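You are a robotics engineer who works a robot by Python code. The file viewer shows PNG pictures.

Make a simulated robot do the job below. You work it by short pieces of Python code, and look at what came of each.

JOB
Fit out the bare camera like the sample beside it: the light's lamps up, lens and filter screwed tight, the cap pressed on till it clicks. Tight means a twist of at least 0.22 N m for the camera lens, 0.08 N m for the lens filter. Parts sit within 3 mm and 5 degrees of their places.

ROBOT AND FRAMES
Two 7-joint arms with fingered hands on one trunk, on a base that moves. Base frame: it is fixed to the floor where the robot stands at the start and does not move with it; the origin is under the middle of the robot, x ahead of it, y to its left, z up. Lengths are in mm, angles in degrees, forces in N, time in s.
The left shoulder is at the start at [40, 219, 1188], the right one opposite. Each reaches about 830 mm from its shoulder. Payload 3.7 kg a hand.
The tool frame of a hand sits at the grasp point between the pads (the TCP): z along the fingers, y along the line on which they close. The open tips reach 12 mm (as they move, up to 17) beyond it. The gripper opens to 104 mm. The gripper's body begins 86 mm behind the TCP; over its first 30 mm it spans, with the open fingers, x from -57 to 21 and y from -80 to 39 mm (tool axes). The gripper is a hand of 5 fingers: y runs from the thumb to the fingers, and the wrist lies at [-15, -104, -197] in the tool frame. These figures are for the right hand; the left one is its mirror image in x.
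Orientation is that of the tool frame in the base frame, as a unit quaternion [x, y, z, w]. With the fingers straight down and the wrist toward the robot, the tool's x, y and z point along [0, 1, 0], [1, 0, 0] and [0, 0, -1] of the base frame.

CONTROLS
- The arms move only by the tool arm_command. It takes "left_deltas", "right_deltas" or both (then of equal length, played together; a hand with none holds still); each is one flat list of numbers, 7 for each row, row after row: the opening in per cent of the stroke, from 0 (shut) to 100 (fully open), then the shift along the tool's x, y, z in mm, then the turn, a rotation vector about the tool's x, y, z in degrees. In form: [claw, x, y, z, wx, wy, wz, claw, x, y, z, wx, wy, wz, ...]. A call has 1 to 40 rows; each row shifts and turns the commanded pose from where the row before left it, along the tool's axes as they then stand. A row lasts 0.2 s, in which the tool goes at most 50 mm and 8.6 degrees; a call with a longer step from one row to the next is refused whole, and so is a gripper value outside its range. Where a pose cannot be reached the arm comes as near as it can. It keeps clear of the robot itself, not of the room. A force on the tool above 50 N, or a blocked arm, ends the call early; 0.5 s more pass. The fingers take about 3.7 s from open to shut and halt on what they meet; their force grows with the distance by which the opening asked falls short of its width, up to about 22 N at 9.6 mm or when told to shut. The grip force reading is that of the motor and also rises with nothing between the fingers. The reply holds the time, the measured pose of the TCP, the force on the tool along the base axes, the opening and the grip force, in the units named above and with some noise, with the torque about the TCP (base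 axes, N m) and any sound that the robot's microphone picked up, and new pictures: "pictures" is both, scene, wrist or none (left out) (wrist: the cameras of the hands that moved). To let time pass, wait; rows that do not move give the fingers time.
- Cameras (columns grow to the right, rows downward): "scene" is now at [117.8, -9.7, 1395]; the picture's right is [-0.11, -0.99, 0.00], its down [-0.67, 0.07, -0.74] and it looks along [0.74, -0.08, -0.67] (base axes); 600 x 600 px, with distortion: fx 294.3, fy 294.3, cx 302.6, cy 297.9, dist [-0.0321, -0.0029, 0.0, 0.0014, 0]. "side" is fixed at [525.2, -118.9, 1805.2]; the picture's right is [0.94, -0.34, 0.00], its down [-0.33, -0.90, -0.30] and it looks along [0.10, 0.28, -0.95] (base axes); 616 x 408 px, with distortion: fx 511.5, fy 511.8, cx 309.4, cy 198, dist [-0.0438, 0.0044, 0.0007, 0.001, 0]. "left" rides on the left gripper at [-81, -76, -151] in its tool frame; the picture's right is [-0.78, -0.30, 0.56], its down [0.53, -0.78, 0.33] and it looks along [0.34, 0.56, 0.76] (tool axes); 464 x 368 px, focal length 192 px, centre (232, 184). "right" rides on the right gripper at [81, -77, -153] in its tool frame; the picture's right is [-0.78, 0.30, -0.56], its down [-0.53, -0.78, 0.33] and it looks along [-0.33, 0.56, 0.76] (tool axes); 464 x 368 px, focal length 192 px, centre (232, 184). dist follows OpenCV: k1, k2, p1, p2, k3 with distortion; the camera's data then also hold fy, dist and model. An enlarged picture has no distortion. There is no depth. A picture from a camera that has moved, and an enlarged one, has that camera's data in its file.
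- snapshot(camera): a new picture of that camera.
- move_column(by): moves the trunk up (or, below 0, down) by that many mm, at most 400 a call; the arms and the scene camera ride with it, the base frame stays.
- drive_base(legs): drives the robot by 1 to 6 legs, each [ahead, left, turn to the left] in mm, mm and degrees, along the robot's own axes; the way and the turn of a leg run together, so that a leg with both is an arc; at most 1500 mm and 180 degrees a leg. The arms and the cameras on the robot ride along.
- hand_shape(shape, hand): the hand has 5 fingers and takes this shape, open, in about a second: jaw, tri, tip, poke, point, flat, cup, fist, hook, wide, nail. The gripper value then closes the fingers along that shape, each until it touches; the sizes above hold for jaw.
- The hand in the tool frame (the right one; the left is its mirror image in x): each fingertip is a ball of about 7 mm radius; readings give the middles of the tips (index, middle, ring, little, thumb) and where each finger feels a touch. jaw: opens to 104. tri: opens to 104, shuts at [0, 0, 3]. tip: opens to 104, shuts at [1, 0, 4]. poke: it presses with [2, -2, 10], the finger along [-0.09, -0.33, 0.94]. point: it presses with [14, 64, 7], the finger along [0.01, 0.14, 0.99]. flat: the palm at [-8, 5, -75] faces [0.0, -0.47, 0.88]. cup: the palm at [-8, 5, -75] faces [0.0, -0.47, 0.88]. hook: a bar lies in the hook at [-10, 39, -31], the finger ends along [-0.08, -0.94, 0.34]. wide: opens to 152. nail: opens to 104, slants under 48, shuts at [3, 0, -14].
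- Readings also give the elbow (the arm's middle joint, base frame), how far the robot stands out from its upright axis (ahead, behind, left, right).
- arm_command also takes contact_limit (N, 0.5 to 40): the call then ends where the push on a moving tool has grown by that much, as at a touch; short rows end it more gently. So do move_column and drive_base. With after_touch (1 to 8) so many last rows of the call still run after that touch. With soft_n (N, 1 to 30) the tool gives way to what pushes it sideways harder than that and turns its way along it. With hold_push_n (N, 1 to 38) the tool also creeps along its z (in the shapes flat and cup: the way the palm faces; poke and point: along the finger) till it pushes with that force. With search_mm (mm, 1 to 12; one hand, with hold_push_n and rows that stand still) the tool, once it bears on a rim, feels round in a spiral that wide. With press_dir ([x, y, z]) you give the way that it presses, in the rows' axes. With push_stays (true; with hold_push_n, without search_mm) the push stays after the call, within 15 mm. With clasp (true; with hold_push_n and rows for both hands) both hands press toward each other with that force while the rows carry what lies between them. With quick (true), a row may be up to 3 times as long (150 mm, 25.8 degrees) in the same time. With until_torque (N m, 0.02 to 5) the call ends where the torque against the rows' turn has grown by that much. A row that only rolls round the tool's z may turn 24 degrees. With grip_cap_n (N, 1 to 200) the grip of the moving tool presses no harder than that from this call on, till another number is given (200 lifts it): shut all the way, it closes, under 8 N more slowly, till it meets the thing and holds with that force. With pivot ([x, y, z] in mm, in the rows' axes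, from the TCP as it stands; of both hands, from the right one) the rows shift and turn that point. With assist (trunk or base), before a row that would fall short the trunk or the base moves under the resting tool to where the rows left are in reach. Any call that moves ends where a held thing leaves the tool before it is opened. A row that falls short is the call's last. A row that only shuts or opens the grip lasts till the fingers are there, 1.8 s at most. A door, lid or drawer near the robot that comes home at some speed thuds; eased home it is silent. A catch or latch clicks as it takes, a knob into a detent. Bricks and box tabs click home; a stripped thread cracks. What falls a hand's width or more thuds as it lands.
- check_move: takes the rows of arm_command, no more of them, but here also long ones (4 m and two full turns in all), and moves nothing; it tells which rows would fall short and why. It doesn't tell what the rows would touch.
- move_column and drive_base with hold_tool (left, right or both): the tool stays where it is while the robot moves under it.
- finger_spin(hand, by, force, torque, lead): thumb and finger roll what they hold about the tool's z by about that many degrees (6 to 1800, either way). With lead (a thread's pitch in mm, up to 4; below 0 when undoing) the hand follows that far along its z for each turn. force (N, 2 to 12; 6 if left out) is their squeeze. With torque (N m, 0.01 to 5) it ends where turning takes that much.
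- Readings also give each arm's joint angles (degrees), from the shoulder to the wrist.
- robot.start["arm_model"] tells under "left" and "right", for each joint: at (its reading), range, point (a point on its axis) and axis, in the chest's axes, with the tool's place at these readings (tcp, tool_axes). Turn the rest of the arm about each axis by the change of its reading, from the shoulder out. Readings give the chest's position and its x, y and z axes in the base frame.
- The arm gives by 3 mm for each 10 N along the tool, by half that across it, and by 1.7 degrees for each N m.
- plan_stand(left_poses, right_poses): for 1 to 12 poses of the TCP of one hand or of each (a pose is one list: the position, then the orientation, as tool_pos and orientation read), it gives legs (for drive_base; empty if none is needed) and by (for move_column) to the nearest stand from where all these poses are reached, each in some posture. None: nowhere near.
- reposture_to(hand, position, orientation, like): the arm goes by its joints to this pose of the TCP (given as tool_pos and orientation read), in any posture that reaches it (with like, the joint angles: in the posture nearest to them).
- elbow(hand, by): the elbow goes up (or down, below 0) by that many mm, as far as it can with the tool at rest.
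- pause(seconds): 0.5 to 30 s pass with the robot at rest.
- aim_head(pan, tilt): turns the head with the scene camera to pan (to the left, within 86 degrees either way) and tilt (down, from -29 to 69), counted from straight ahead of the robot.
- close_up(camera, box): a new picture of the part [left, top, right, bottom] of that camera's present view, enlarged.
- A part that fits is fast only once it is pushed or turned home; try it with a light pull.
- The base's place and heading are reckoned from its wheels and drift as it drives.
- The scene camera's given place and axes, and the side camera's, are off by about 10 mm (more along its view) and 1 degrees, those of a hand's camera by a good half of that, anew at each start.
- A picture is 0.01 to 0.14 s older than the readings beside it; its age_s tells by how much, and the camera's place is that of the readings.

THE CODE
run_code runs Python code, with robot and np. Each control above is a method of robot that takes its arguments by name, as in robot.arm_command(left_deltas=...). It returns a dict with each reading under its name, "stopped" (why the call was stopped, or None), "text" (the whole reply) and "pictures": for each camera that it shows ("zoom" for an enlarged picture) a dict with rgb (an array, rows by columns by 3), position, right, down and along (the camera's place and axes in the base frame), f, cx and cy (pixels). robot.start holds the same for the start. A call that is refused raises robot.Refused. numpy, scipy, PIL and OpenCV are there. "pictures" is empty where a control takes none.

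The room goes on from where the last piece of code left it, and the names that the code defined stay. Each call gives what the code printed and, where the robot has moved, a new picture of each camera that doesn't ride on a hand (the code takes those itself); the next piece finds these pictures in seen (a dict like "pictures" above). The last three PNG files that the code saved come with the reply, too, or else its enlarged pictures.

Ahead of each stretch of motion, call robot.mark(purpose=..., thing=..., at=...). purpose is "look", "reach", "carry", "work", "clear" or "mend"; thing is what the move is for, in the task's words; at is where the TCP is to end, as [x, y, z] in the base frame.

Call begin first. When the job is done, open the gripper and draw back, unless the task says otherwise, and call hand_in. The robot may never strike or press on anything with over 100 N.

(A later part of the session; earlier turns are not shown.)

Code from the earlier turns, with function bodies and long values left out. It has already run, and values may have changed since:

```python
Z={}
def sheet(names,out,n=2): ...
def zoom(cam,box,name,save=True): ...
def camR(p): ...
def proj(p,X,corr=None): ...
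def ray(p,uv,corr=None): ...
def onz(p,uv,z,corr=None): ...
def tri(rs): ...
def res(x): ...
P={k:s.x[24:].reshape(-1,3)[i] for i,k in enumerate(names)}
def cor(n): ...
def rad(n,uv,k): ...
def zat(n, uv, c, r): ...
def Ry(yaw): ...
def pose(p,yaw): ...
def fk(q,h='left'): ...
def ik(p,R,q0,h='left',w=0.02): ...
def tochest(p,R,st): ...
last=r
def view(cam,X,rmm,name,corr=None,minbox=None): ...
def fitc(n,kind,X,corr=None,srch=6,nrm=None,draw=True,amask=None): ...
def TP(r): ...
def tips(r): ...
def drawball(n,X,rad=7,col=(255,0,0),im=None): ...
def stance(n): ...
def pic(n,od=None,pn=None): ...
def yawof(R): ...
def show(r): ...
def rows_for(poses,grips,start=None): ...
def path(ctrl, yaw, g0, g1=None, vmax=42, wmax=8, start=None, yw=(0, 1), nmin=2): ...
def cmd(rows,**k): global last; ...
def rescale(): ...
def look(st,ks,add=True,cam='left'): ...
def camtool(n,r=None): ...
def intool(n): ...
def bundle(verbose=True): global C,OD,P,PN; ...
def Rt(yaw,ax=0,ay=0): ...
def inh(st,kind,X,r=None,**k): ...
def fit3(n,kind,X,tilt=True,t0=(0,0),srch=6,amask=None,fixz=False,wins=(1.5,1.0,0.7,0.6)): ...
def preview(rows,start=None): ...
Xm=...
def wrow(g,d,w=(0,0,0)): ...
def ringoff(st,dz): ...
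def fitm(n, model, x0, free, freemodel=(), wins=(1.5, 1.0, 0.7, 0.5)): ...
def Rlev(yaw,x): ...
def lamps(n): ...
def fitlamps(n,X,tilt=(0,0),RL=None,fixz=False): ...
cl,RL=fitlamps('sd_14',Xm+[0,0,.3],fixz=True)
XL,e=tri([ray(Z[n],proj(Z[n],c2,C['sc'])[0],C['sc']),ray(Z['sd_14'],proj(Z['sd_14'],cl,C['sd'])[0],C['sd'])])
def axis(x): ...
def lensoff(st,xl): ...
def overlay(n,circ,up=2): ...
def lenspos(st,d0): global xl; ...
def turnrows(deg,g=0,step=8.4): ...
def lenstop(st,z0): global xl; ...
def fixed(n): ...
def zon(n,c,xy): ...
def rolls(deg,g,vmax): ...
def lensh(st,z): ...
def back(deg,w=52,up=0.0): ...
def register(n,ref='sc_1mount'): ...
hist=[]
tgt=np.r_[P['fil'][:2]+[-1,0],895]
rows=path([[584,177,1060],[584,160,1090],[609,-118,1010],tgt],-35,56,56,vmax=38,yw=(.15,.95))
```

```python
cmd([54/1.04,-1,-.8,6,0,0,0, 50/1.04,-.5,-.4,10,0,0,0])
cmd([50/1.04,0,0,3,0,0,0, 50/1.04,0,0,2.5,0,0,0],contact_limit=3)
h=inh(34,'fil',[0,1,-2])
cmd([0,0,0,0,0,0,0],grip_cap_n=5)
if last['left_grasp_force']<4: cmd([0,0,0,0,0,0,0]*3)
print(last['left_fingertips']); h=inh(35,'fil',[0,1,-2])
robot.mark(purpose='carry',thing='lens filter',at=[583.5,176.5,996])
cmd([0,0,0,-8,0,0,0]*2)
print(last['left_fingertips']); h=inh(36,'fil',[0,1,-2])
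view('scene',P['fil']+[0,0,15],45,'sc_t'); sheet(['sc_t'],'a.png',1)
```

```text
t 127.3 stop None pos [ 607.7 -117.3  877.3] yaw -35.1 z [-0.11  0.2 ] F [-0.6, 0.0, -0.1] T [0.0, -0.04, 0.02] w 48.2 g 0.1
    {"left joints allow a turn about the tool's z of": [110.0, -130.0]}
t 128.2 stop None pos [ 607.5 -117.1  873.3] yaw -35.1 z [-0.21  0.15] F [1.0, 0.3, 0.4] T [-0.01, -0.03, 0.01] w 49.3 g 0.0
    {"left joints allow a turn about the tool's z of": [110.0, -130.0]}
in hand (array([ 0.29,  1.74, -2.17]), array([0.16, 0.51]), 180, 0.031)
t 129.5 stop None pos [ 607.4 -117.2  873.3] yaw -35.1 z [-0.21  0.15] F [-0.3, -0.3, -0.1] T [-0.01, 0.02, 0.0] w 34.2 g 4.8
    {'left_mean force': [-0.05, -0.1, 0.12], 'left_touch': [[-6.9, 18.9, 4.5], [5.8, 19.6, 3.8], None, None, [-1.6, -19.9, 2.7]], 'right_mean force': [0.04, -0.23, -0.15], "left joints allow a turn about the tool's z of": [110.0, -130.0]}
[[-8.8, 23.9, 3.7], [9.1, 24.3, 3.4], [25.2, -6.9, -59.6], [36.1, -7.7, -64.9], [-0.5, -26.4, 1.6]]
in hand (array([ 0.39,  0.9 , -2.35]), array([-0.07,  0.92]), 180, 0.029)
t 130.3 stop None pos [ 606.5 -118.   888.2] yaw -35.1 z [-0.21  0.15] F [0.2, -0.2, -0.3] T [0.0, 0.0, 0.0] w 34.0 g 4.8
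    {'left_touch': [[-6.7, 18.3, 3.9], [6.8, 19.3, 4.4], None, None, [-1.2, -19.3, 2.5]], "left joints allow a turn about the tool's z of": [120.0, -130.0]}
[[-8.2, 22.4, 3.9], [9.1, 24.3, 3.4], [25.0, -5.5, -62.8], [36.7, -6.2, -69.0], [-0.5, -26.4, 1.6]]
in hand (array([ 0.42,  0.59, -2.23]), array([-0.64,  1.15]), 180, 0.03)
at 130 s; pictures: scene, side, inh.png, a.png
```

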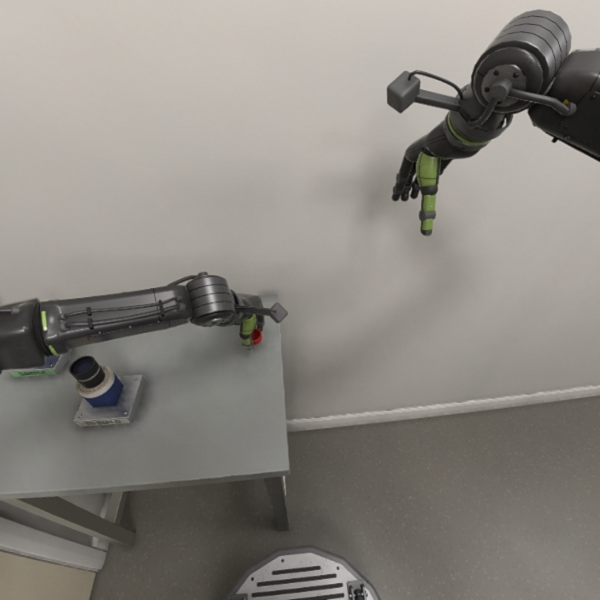

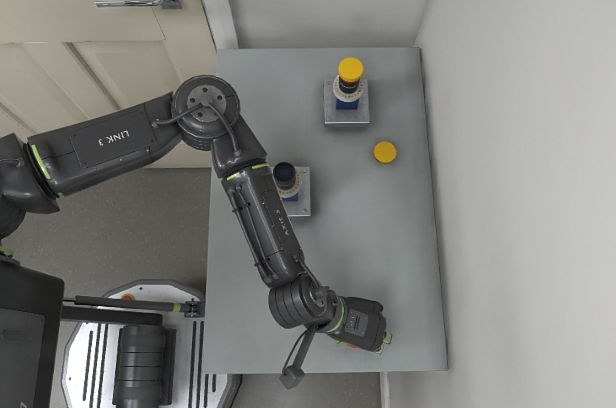

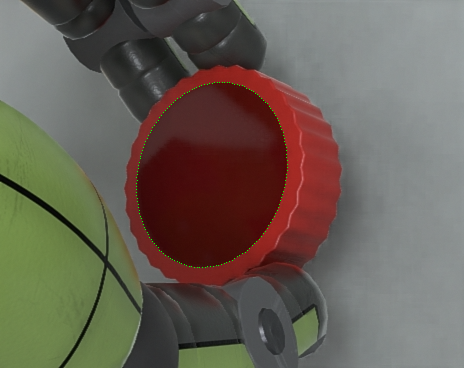

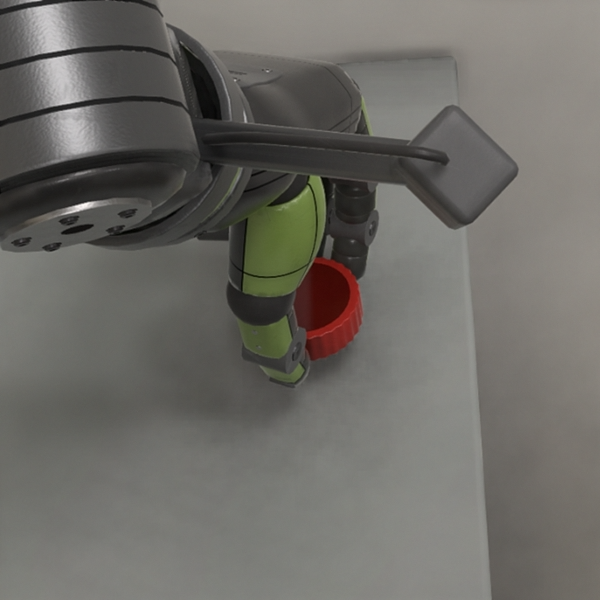

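```python
LT=np.array([Xm[0]-.19,Xm[1]+.02,Xm[2]+41.65])
Q=Rt(50,.9,.8); tgt=np.r_[583.4,176.6,LT[2]+16.2+6]-Q@(h[0]+[-.1,-1.2,0])
rows=path([[606,-118,960],[590,60,1050],[583,170,1050],tgt],Q,0,vmax=22,yw=(.15,1))
pv=preview(rows); print(np.c_[np.linalg.norm(pv[:,:2]-LT[:2],axis=1),pv[:,2]-14].round(0).tolist(),robot.check_move(left_deltas=rows)['text'][:40])
cmd(rows)
h=inh(37,'fil',[0,1,-2])
p,R=TP(last); view('left',p+[0,0,-30],45,'l_37'); intool('l_37')
view('scene',LT+[0,0,-20],45,'sc_37'); view('side',LT,45,'sd_37'); sheet(['l_37','sc_37','sd_37'],'a.png',3)
```

```text
[[295.0, 879.0], [291.0, 892.0], [280.0, 911.0], [266.0, 927.0], [250.0, 941.0], [232.0, 954.0], [214.0, 966.0], [195.0, 976.0], [175.0, 986.0], [155.0, 994.0], [134.0, 1001.0], [113.0, 1008.0], [92.0, 1012.0], [71.0, 1016.0], [49.0, 1016.0], [27.0, 1014.0], [8.0, 1004.0], [1.0, 993.0], [1.0, 988.0]] every row is in reach
left fingertips at
t 135.1 stop None pos [ 584.6  177.6 1000.4] yaw 50.1 z [-0.77 -0.45] F [0.6, 0.3, -0.1] T [0.03, 0.0, 0.0] w 34.0 g 4.7
    {'left_touch': [[-7.6, 18.0, 4.2], [6.7, 19.4, 3.5], None, None, [-0.9, -20.0, 2.8]], "left joints allow a turn about the tool's z of": [280.0, -70.0]}
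in hand (array([ 0.38,  0.55, -2.3 ]), array([-0.68,  1.1 ]), 180, 0.032)
at 135 s; pictures: scene, side, inh.png, a.png
```

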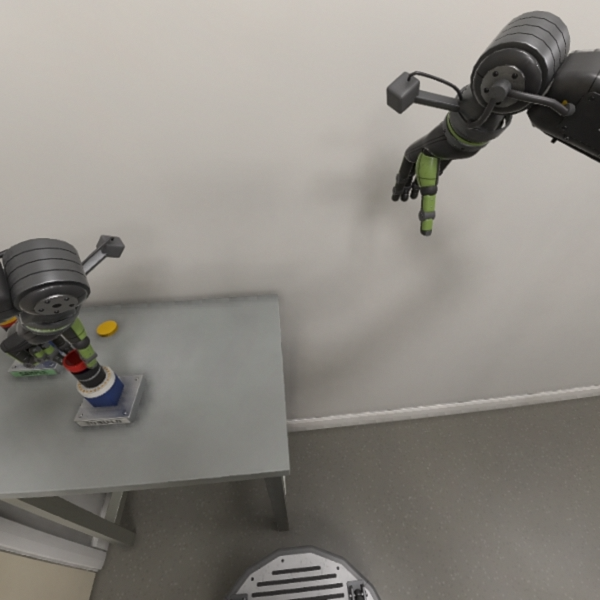

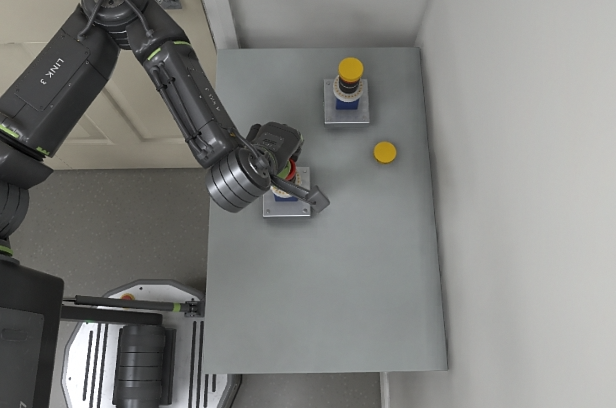

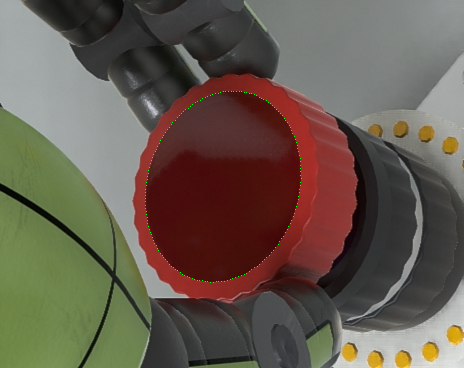

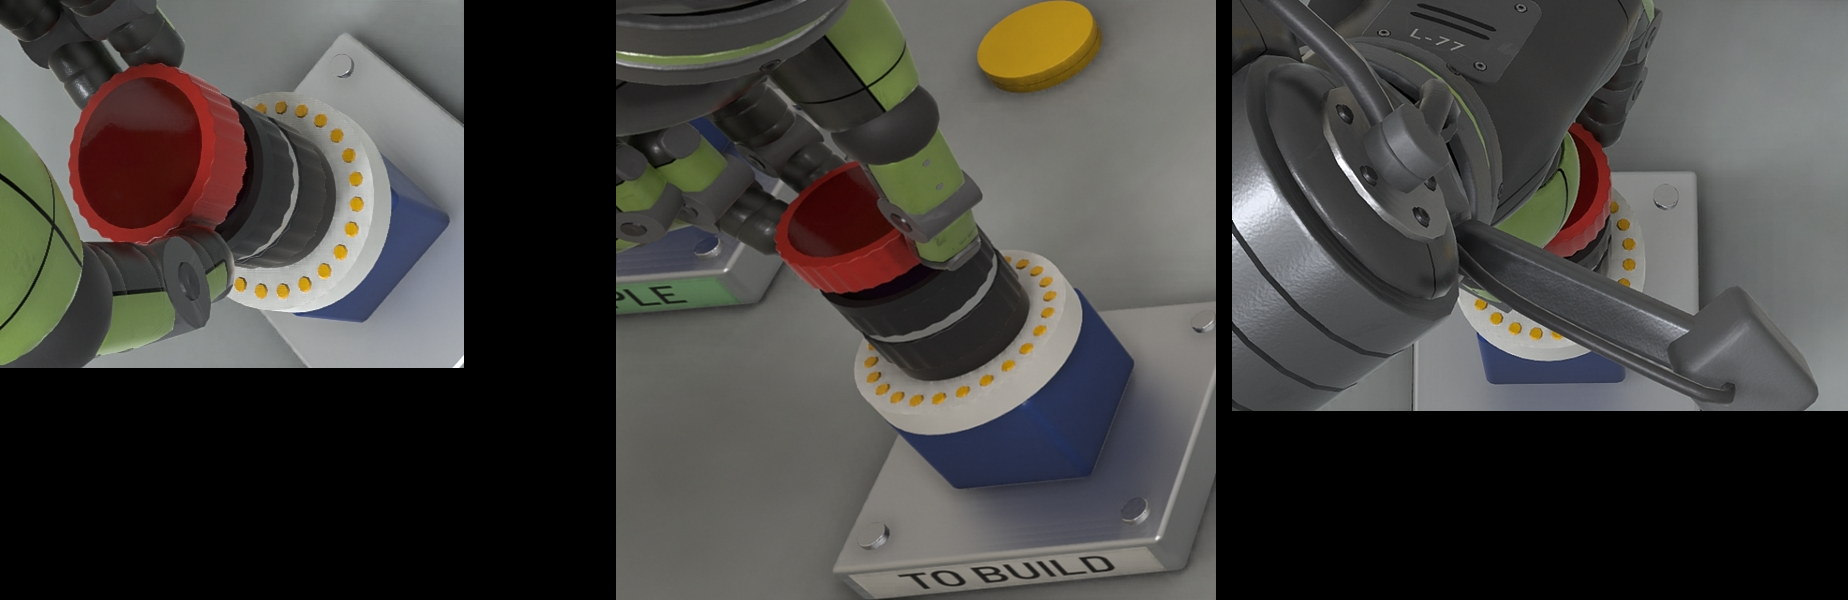

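```python
def toppos(st,kind,z,new=True,am_sc=(50,290),am_sd=(-85,35)):
    if new: view('scene',LT+[0,0,-25],50,f'sc_{st}'); view('side',LT,45,f'sd_{st}')
    n=register(f'sc_{st}'); rs=[]
    for m,(a0,a1) in [(n,am_sc),(f'sd_{st}',am_sd)]:
        f=fit3(m,kind,LT+[0,0,z],tilt=False,fixz=True,srch=3.6,amask=lambda A:((A-a0)%360)<(a1-a0),wins=(1,.7,.6)); print(m,f)
        rs.append(ray(Z[m],proj(Z[m],f[0],cor(m))[0],cor(m)))
    X,e=tri(rs); print(kind,'top - lens top',(X-LT).round(2),e); sheet([n+'_d',f'sd_{st}_d'],'a.png',2); return X-LT
d0=toppos(33,'lens',0,new=False,am_sc=(0,359),am_sd=(0,359))
d=toppos(37,'fil',21,new=False)
p,R=TP(last); dn=R.T@[0,0,-1]; c,_=fitlamps('l_37T',R.T@(XL-p),np.degrees(dn[:2])+[.15,0],RL); print('hand',(R@(h[0]-c)+XL-LT).round(2),np.degrees(dn[:2]))
```

```text
reg [[-0.1, -0.3], [0.5, -0.7]]
sc_33R (array([584.59, 176.53, 982.25]), array([0., 0.]), 170, 0.07)
sd_33 (array([584.49, 176.39, 982.25]), array([0., 0.]), 158, 0.049)
lens top - lens top [-0.01 -0.01  0.11] [0.1, 0.1]
reg [[0.1, 0.0], [0.3, -0.0], [0.3, -0.1]]
sc_37R (array([ 584.58,  177.08, 1003.25]), array([0., 0.]), 79, 0.074)
sd_37 (array([ 584.96,  176.98, 1003.25]), array([0., 0.]), 60, 0.04)
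fil top - lens top [ 0.5   0.79 20.61] [0.1, 0.1]
lamps l_37T [ 0.35  0.74 59.66] 24.5 13 0.018 phase 1.8
hand [ 0.71  0.74 20.34] [-0.30414364  0.84172382]
at 135 s; pictures: a.png
```

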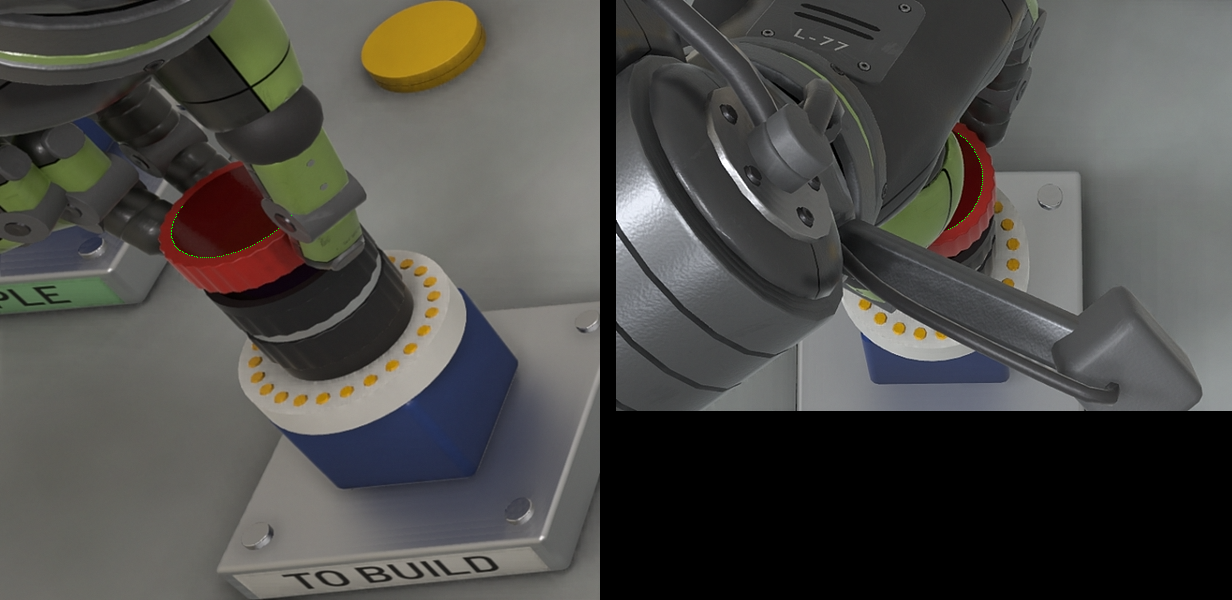

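```python
r1=wrow(0,[-.55,-.78,-1.7]); r1[5]=.35
cmd(r1+wrow(0,[0,0,-1.5]))
d=toppos(38,'fil',17.4)
if np.hypot(*d[:2])<1.2:
    cmd(wrow(0,[-d[0]*.8,-d[1]*.8,-.7])+wrow(0,[0,0,-.8])*6,contact_limit=2.5)
    d=toppos(39,'fil',15.3); h=inh(39,'fil',[0,1,-2])
```

```text
t 135.7 stop None pos [584.1 176.8 997.3] yaw 50.1 z [-1.27 -0.15] F [-0.7, -0.2, 0.0] T [-0.01, 0.02, 0.02] w 34.0 g 5.0
    {'left_touch': [[-7.5, 17.9, 3.9], [7.3, 19.2, 4.0], None, None, [-0.6, -19.5, 2.0]], "left joints allow a turn about the tool's z of": [280.0, -70.0]}
reg [[-0.2, -0.4], [-0.3, -0.5], [0.1, -0.3]]
sc_38R (array([584.57, 176.35, 999.65]), array([0., 0.]), 88, 0.081)
sd_38 (array([584.49, 176.09, 999.65]), array([0., 0.]), 59, 0.048)
fil top - lens top [-1.000e-02 -2.400e-01  1.748e+01] [0.1, 0.1]
t 136.9 stop stopped in row 3 (left hand): the force on the tool changed by as much as was asked; the commanded pose now lies on the row's line, as far along as the tool got pos [583.7 176.9 997.2] yaw 50.1 z [-1.27 -0.15] F [0.1, -1.8, -1.6] T [0.0, -0.03, 0.01] w 32.4 g 5.7
    {'left_touch': [[-7.4, 17.9, 3.6], [6.8, 18.2, 4.2], None, None, [-0.1, -19.9, 3.0]], "left joints allow a turn about the tool's z of": [280.0, -70.0], 'stopped in row 3 (left hand)': "the force on the tool changed by as much as was asked; the commanded pose now lies on the row's line, as far along as the tool got"}
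reg [[-0.0, -0.4], [0.6, -1.1], [0.4, -0.5]]
sc_39R (array([584.62, 176.73, 997.55]), array([0., 0.]), 80, 0.074)
sd_39 (array([584.48, 176.38, 997.55]), array([0., 0.]), 60, 0.045)
fil top - lens top [-0.03  0.07 15.44] [0.2, 0.2]
in hand (array([ 0.29,  0.73, -1.75]), array([-0.54,  1.22]), 180, 0.03)
at 137 s; pictures: scene, side, a.png, inh.png
```

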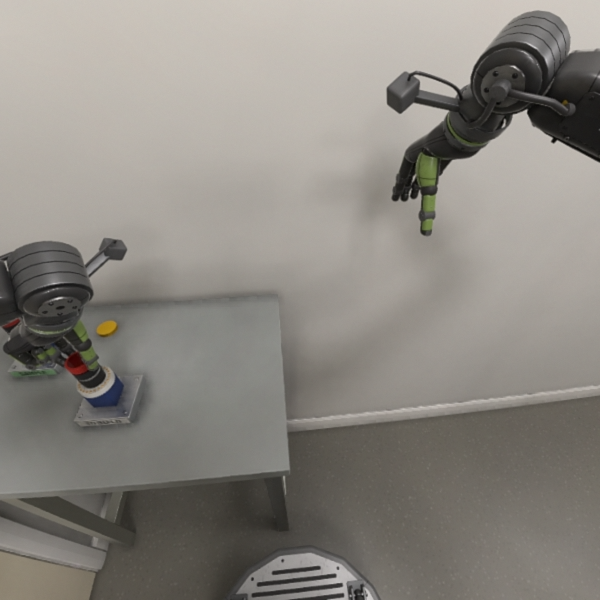

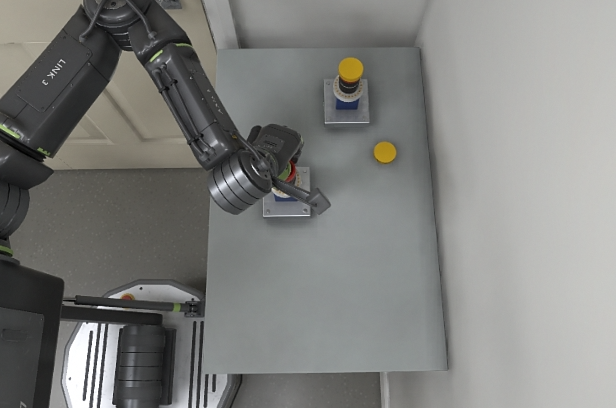

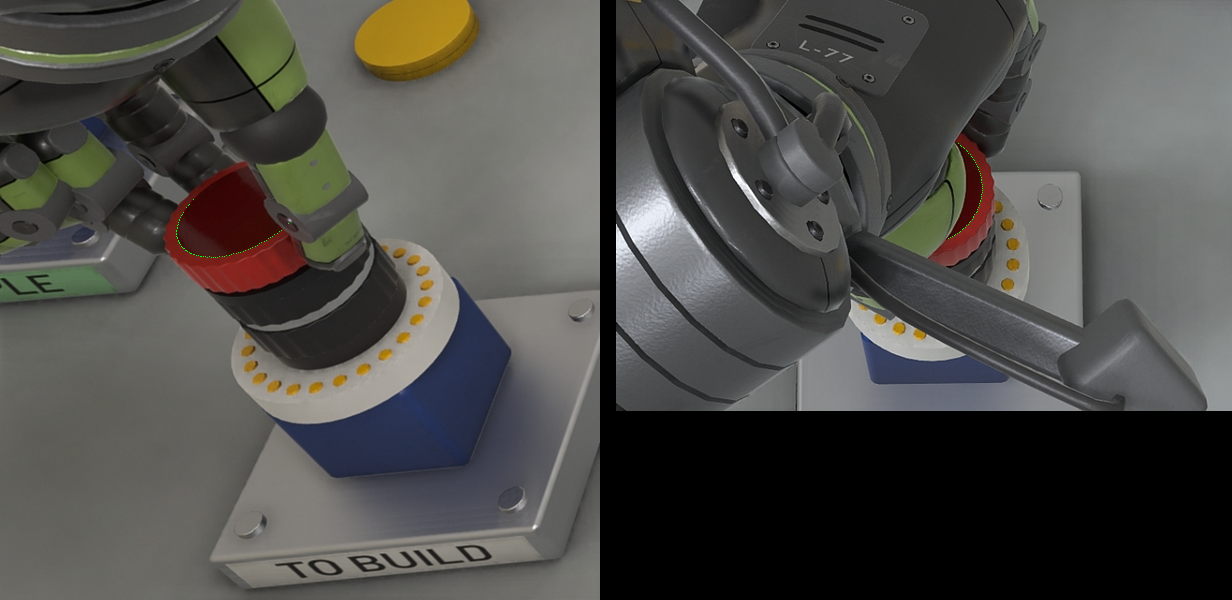

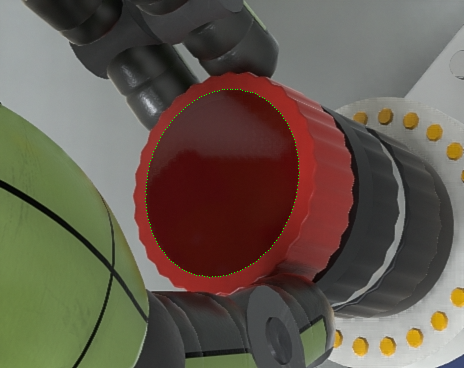

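```python
robot.mark(purpose='work',thing='lens filter',at=[583.5,176.5,994])
p,R=TP(last); dn0=np.degrees((R.T@[0,0,-1.])[:2]); print(dn0)
rows=turnrows(245); print(robot.check_move(left_deltas=rows)['text'][:40])
cmd(rows,hold_push_n=2,until_torque=0.07,pivot=[0,-0.4,0])
h=inh(40,'fil',[0,1,-2])
def filh(st,z):
    view('scene',LT+[0,0,-25],50,f'sc_{st}'); n=register(f'sc_{st}')
    f=fit3(n,'fil',LT+[0,0,z],tilt=False,fixz=True,srch=2,amask=lambda A:(A>50)&(A<290),wins=(1,.7,.6)); t=zon(n,f[0],LT)-LT
    print('filter top',t.round(2),f[2:]); sheet([n+'_d'],'a.png',1); return t[2]
if not last['stopped']:
    g=49/1.04
    cmd([g,0,0,0,0,0,0, g,0,0,-.5,-dn0[1],dn0[0],-7]+rolls(-253,49,22))
    h=inh(41,'fil',[0,1,-2]); zf=filh(41,15)
```

```text
[-0.88177676  0.92933197]
every row is in reach
left fingertips at
t 143.3 stop None pos [582.9 177.2 994.9] yaw 165.1 z [ 0.61 -0.98] F [-1.4, 0.3, 0.5] T [0.03, 0.04, 0.02] w 33.9 g 5.2
    {'left_touch': [[-7.2, 18.0, 4.0], [6.3, 19.0, 3.4], None, None, [-0.2, -19.6, 2.9]], "left joints allow a turn about the tool's z of": [30.0, -300.0]}
in hand (array([ 0.29,  0.69, -2.7 ]), array([-0.46,  1.13]), 180, 0.031)
t 147.7 stop None pos [582.6 177.5 995.1] yaw 65.3 z [-0.16 -0.2 ] F [-0.1, 0.6, -0.3] T [0.03, -0.02, -0.03] w 47.7 g 0.1
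    {"left joints allow a turn about the tool's z of": [290.0, -40.0]}
in hand (array([-0.58,  0.54, -2.53]), array([0.15, 0.46]), 180, 0.029)
reg [[-0.3, 0.0], [-0.1, -0.3], [-0.0, -0.1]]
filter top [-0.04  0.07 14.91] (90, 0.075)
at 148 s; pictures: scene, side, inh.png, a.png
```

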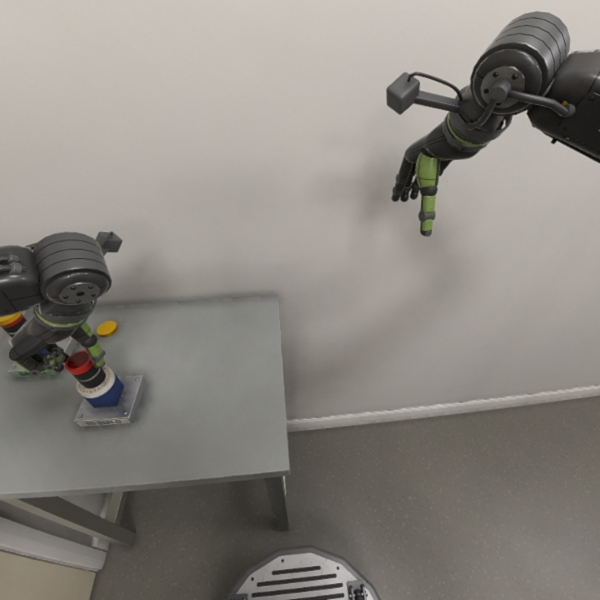

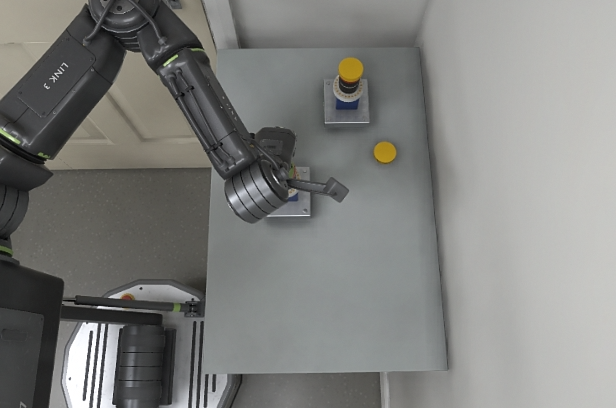

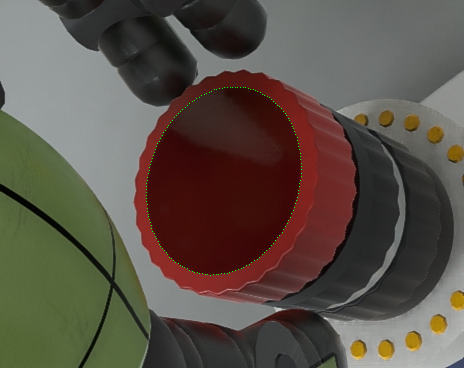

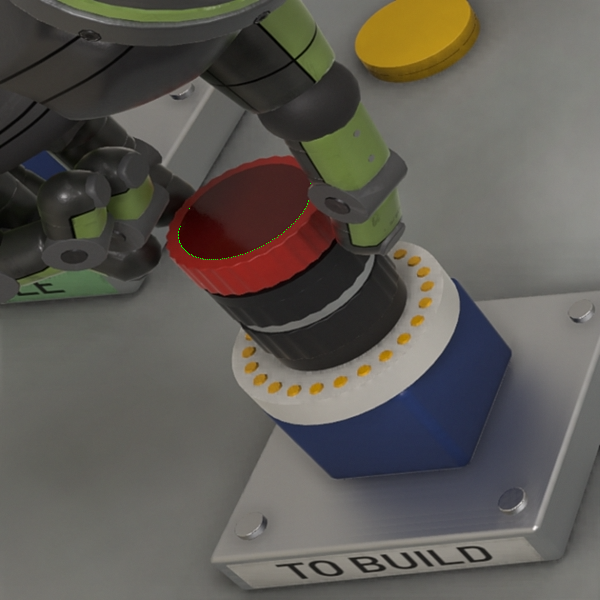

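```python
st=42
def fstroke():
    global h,zf,st
    off=np.clip(h[0][:2]-[0.3,0.8],-1.5,1.5)*.7; dz=np.clip(h[0][2]+2.4,-1.5,1.5)
    cmd([42/1.04,off[0],off[1],dz,0,0,0, 0,0,0,0,0,0,0],grip_cap_n=5)
    if last['left_grasp_force']<3.5: cmd([0,0,0,0,0,0,0]*2)
    cmd(rolls(260,0,13),until_torque=0.06)
    if last['stopped'] or np.abs(last['left_contact_force']).max()>7: return False
    back(260,49)
    if last['stopped']: return False
    h=inh(st,'fil',[0,1,-2]); zf=filh(st,zf-.4); st+=1
    return True
for i in range(2):
    if not fstroke(): break
```

```text
t 149.2 stop None pos [583.7 175.5 995.4] yaw 65.0 z [-0.25 -0.06] F [1.5, 0.3, -0.1] T [-0.01, -0.02, 0.0] w 34.2 g 3.7
    {'left_touch': [[-5.4, 18.7, 3.8], [7.3, 18.8, 3.7], None, None, [2.0, -19.4, 2.7]], "left joints allow a turn about the tool's z of": [290.0, -40.0]}
t 154.1 stop None pos [583.6 175.9 994.9] yaw 165.5 z [-0.24 -0.62] F [-0.6, 2.7, -0.4] T [-0.03, 0.01, 0.03] w 35.1 g 4.6
    {'left_touch': [[-7.6, 19.8, 3.9], [7.1, 18.7, 4.5], None, None, [1.4, -20.0, 3.4]], "left joints allow a turn about the tool's z of": [30.0, -300.0]}
t 158.2 stop None pos [584.  175.3 995.5] yaw 65.3 z [ 0.06 -0.25] F [-0.8, 0.3, 0.4] T [0.0, 0.05, 0.0] w 48.8 g 0.0
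    {"left joints allow a turn about the tool's z of": [290.0, -40.0]}
in hand (array([ 0.89,  1.07, -1.97]), array([0.42, 0.33]), 180, 0.029)
reg [[-0.0, -0.4], [0.7, -1.1], [0.3, -0.4]]
filter top [-0.06  0.12 14.41] (104, 0.068)
t 159.9 stop None pos [582.  176.3 994.9] yaw 65.2 z [-0.11  0.02] F [1.4, 1.3, 0.6] T [0.0, -0.01, -0.01] w 34.7 g 4.5
    {'left_touch': [[-6.9, 18.0, 3.9], [7.1, 17.1, 4.0], None, None, [0.5, -20.5, 3.2]], "left joints allow a turn about the tool's z of": [290.0, -40.0]}
t 164.7 stop None pos [581.5 175.8 994.4] yaw 165.1 z [-0.13 -0.39] F [-1.1, 0.8, 0.1] T [0.02, 0.0, 0.02] w 33.8 g 5.2
    {'left_touch': [[-7.5, 18.1, 3.6], [6.9, 17.9, 3.2], None, None, [0.0, -20.0, 2.8]], "left joints allow a turn about the tool's z of": [30.0, -300.0]}
t 169.0 stop None pos [582.7 176.5 994.8] yaw 65.2 z [-0.16 -0.2 ] F [0.3, -1.0, 0.7] T [-0.03, 0.02, 0.02] w 49.2 g 0.2
    {"left joints allow a turn about the tool's z of": [290.0, -40.0]}
in hand (array([-0.27,  1.03, -1.9 ]), array([0.33, 0.49]), 180, 0.031)
reg [[0.2, -0.5], [0.7, -1.0], [0.4, -0.4]]
filter top [-0.07  0.13 13.82] (106, 0.081)
at 169 s; pictures: scene, side, inh.png, a.png
```

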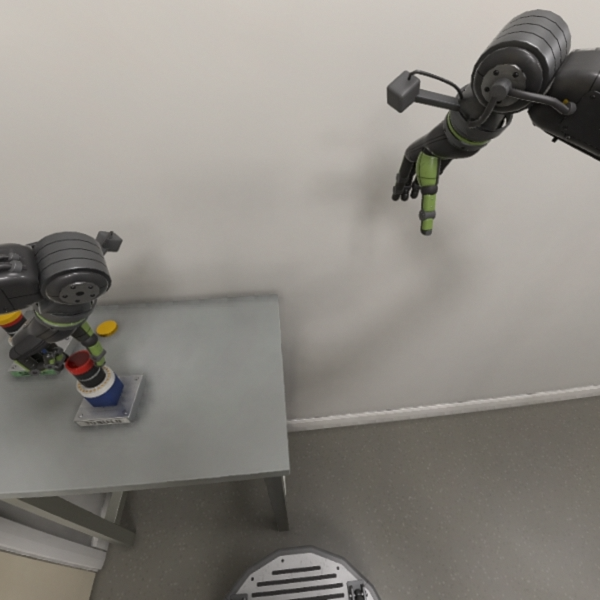

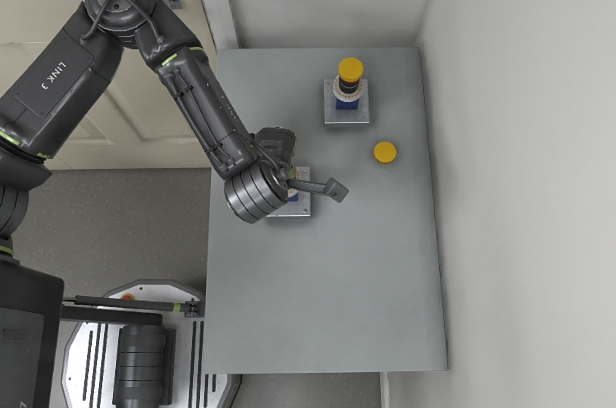

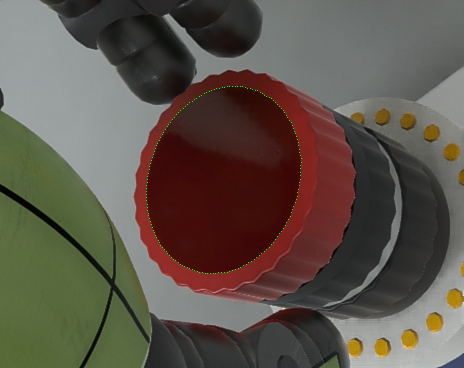

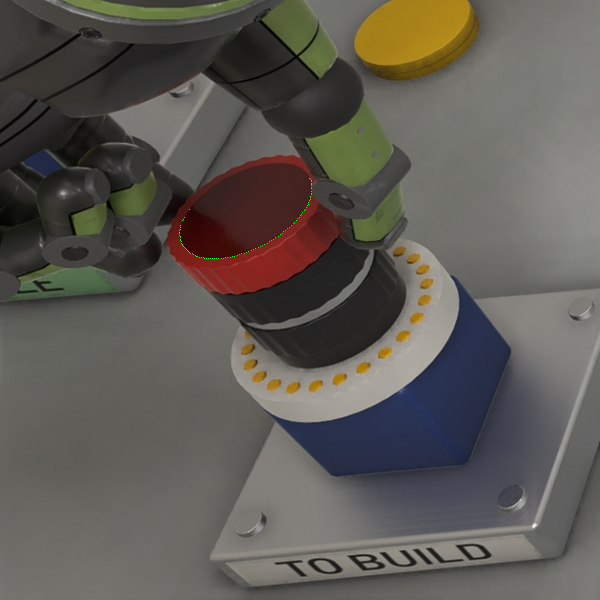

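```python
off=np.clip(h[0][:2]-[0.3,0.8],-1.5,1.5)*.6
cmd([42/1.04,off[0],off[1],.5,0,0,0, 0,0,0,0,0,0,0],grip_cap_n=6)
if last['left_grasp_force']<3.5: cmd([0,0,0,0,0,0,0]*2)
cmd(rolls(260,0,12),until_torque=0.06)
h=inh(st,'fil',[0,1,-2]); st+=1
```

```text
t 170.7 stop None pos [584.6 177.1 992.6] yaw 65.2 z [-0.16 -0.2 ] F [0.0, 0.9, -0.6] T [0.03, 0.0, 0.03] w 34.8 g 6.6
    {'left_touch': [[-7.2, 17.8, 4.2], [6.5, 17.7, 3.9], None, None, [0.2, -20.4, 1.5]], "left joints allow a turn about the tool's z of": [290.0, -40.0]}
t 176.0 stop None pos [584.1 176.8 992.7] yaw 165.2 z [-0.25 -0.05] F [-1.4, 1.0, -0.6] T [-0.01, -0.02, 0.02] w 32.8 g 5.9
    {'left_touch': [[-7.3, 17.6, 4.4], [5.6, 18.3, 3.7], None, None, [-0.2, -19.8, 3.0]], "left joints allow a turn about the tool's z of": [30.0, -300.0]}
in hand (array([ 0.1 ,  0.74, -2.34]), array([0.2 , 0.08]), 180, 0.03)
at 176 s; pictures: scene, side, inh.png
```

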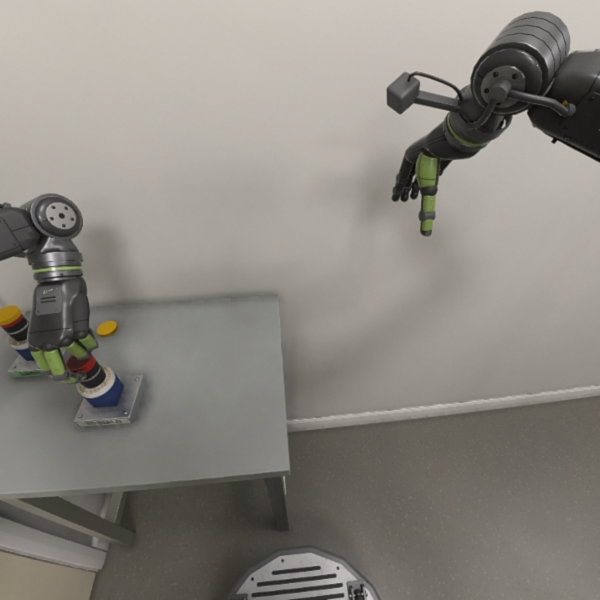

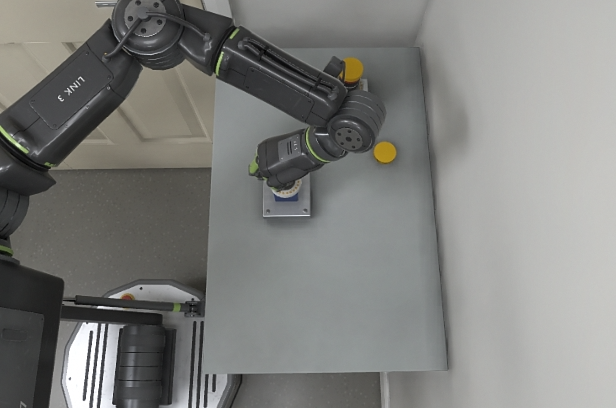

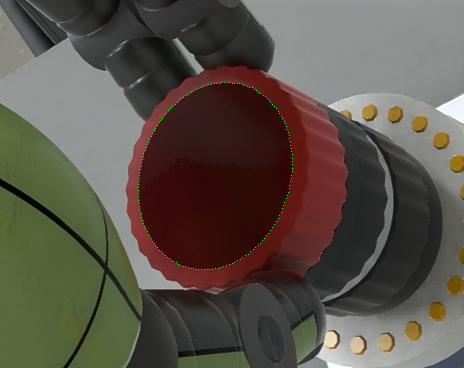

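```python
back(225,49)
h=inh(st,'fil',[0,1,-2]); zf=filh(st,13.3); st+=1
off=np.clip(h[0][:2]-[0.3,0.8],-1.5,1.5)*.6
cmd([42/1.04,off[0],off[1],np.clip(h[0][2]+2.4,-1,1),0,0,0, 0,0,0,0,0,0,0],grip_cap_n=9)
cmd([0,0,0,0,0,0,5]*40,until_torque=0.08)
h=inh(st,'fil',[0,1,-2]); zf=filh(st,13.1); st+=1
```

```text
t 180.0 stop None pos [582.2 176.2 995.1] yaw 30.3 z [ 0.51 -0.03] F [0.1, -0.1, 0.3] T [-0.05, -0.01, 0.0] w 47.3 g 0.1
    {"left joints allow a turn about the tool's z of": [260.0, -70.0]}
in hand (array([-0.2 ,  0.71, -1.87]), array([ 0.65, -0.  ]), 180, 0.03)
reg [[-0.3, -0.3], [-0.3, -0.3], [-0.2, -0.0]]
filter top [-0.06  0.11 13.33] (73, 0.064)
t 181.7 stop None pos [583.2 175.5 993.6] yaw 30.2 z [0.16 0.04] F [-1.9, -0.3, 0.3] T [0.05, -0.04, -0.01] w 34.6 g 9.1
    {'left_touch': [[-6.6, 18.4, 3.7], [7.4, 18.5, 4.5], None, None, [0.3, -21.0, 3.4]], "left joints allow a turn about the tool's z of": [260.0, -70.0]}
t 184.5 stop stopped in row 11 (left hand): the torque grew by the amount asked; the commanded pose is now the measured one pos [582.9 176.  993.7] yaw -19.8 z [ 0.13 -0.19] F [-1.5, -1.1, 0.3] T [0.06, -0.02, 0.11] w 33.9 g 8.9
    {'left_touch': [[-7.7, 18.3, 3.7], [7.4, 18.3, 3.7], None, None, [-2.4, -19.9, 2.6]], "left joints allow a turn about the tool's z of": [210.0, -120.0], 'stopped in row 11 (left hand)': 'the torque grew by the amount asked; the commanded pose is now the measured one'}
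in hand (array([-0.05,  0.7 , -2.38]), array([0.48, 0.08]), 180, 0.03)
reg [[-0.2, -0.5], [0.3, -0.8], [-0.3, -0.7]]
filter top [-0.03  0.06 13.13] (85, 0.068)
at 184 s; pictures: scene, side, inh.png, a.png
```

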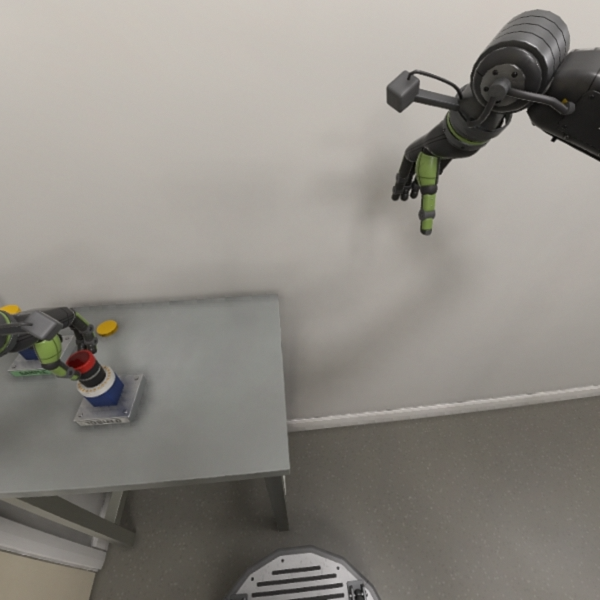

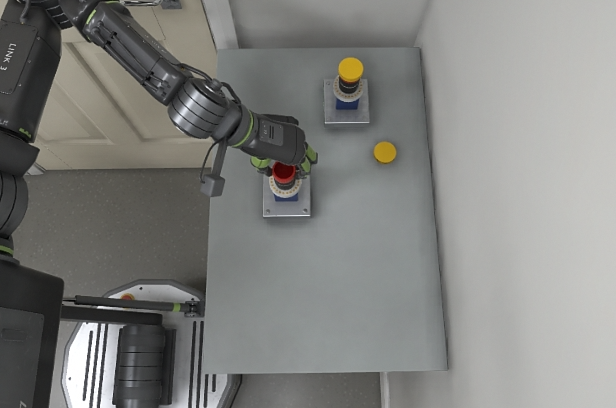

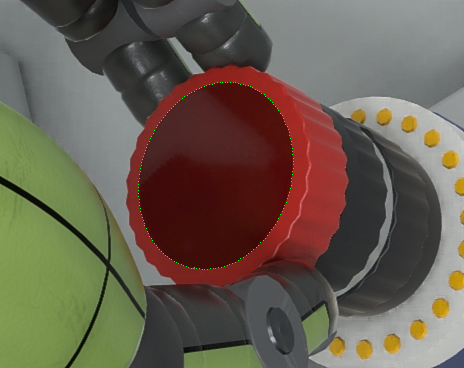

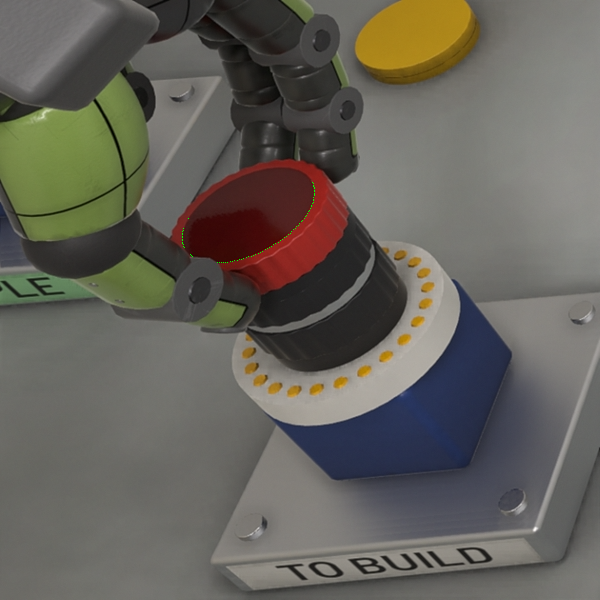

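```python
cmd([0,0,0,0,0,0,2.0]); hist=[last['left_torque'][2]]
for i in range(3):
    last=robot.pause(seconds=0.5); hist.append(last['left_torque'][2])
show(last); print(hist,np.mean(hist))
```

```text
t 184.9 stop None pos [583.  176.4 993.8] yaw -21.4 z [ 0.03 -0.25] F [-0.5, -1.3, -0.3] T [-0.01, -0.02, 0.14] w 33.9 g 9.4
    {'left_touch': [[-8.4, 17.8, 3.6], [6.8, 18.3, 3.8], None, None, [-2.4, -19.9, 3.1]], "left joints allow a turn about the tool's z of": [210.0, -140.0]}
t 186.4 stop None pos [582.9 176.2 993.7] yaw -21.4 z [-0.22 -0.29] F [0.1, -2.0, 0.0] T [0.0, -0.03, 0.14] w 33.8 g 9.1
    {'left_mean force': [-1.29, -2.68, 0.23], 'left_touch': [[-8.0, 17.5, 4.0], [7.1, 17.2, 4.3], None, None, [-1.2, -19.9, 2.7]], 'right_mean force': [0.2, -0.41, -0.02]}
[0.14, 0.15, 0.13, 0.14] 0.14
at 186 s; pictures: scene, side
```

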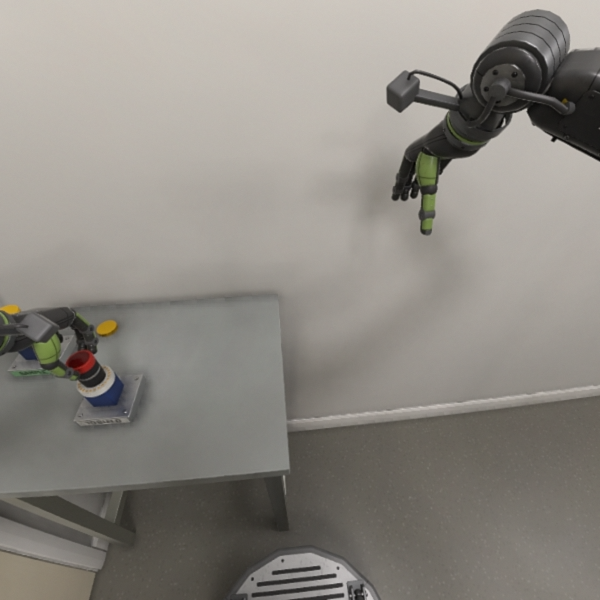

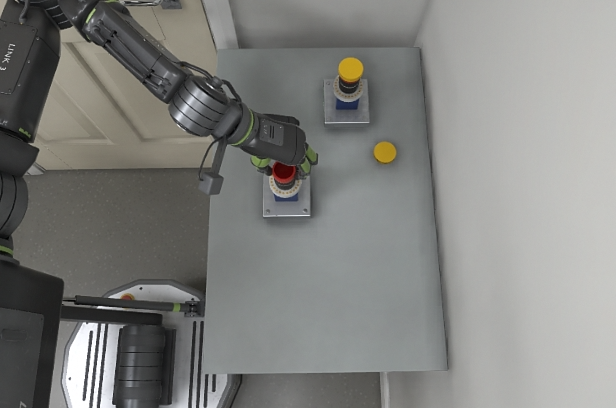

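```python
robot.mark(purpose='clear',thing='lens filter',at=[625,180,1035])
cmd([54/1.04,0,0,0,0,0,0])
cmd(path([[583,176,1035],[595,177,1038],[640,180,1035]],-15,54,70,vmax=30))
robot.mark(purpose='reach',thing='lens cap',at=[795,190,865])
last=robot.hand_shape(shape='nail',hand='left'); show(last); print(last['left_fingertips'])
tgt=np.r_[P['cap'][:2]+[-1,0],892]
rows=path([[740,186,1030],[795,190,970],tgt],0,100,52,vmax=24)
a=np.array(rows).reshape(-1,7); a[:,0]=52/1.04; rows=a.ravel().tolist()
print(preview(rows).round(0).tolist(),robot.check_move(left_deltas=rows)['text'])
cmd(rows); print(last['left_fingertips'],last['left_elbow'])
h=inh(50,'cap',[0,0,23.7],tilt=False)
p,R=TP(last); view('left',p,55,'l_50'); view('scene',p,45,'sc_50'); view('side',p,45,'sd_50'); sheet(['l_50','sc_50','sd_50'],'a.png',3)
```

```text
t 187.9 stop None pos [583.6 176.7 992.8] yaw -21.7 z [ 0.03 -0.25] F [-0.3, -0.1, -0.5] T [0.0, 0.03, 0.0] w 54.2 g 0.0
    {'left_mean force': [-0.27, -0.58, 0.31], 'right_mean force': [0.12, -0.36, -0.16], "left joints allow a turn about the tool's z of": [210.0, -140.0]}
t 189.6 stop None pos [ 640.1  180.9 1035.8] yaw -15.3 z [-0.18 -0.14] F [-0.1, 0.2, 0.0] T [0.04, 0.0, 0.01] w 69.3 g 0.0
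    {"left joints allow a turn about the tool's z of": [190.0, -150.0]}
t 190.5 stop None pos [ 640.1  180.8 1035.8] yaw -15.3 z [0. 0.] F [0.4, -0.5, 0.1] T [0.0, 0.0, -0.01] w 95.0 g 0.0
[[0.3, 55.7, 3.4], [9.2, -3.6, -43.0], [25.0, -7.1, -54.1], [36.5, -8.4, -61.9], [-0.2, -59.2, 1.2]]
[[645.0, 181.0, 1035.0, -15.0], [659.0, 182.0, 1034.0, -14.0], [680.0, 183.0, 1030.0, -13.0], [701.0, 184.0, 1024.0, -11.0], [722.0, 185.0, 1015.0, -10.0], [740.0, 186.0, 1003.0, -8.0], [757.0, 187.0, 989.0, -7.0], [771.0, 188.0, 972.0, -5.0], [782.0, 189.0, 953.0, -4.0], [789.0, 190.0, 932.0, -3.0], [793.0, 190.0, 911.0, -1.0], [794.0, 190.0, 897.0, -0.0], [794.0, 190.0, 892.0, 0.0]] every row is in reach
left fingertips at the last pose, as now bent (base frame): [[850.0, 190.0, 890.0], [790.0, 199.0, 939.0], [787.0, 215.0, 948.0], [786.0, 226.0, 955.0], [734.0, 190.0, 891.0]]
t 193.8 stop None pos [794.7 191.  892.9] yaw -0.0 z [-0.16 -0.16] F [0.3, 0.3, 0.8] T [0.02, -0.02, 0.01] w 52.2 g 0.0
    {"left joints allow a turn about the tool's z of": [20.0, -80.0]}
[[0.7, 33.8, -10.9], [8.7, -3.5, -46.6], [25.0, -7.1, -54.1], [36.5, -8.4, -61.9], [0.6, -34.0, -11.8]] [457.9, 359.3, 1194.3]
in hand (array([ 0.46,  0.24, 25.31]), array([0., 0.]), 162, 0.05)
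at 194 s; pictures: scene, side, inh.png, a.png
```

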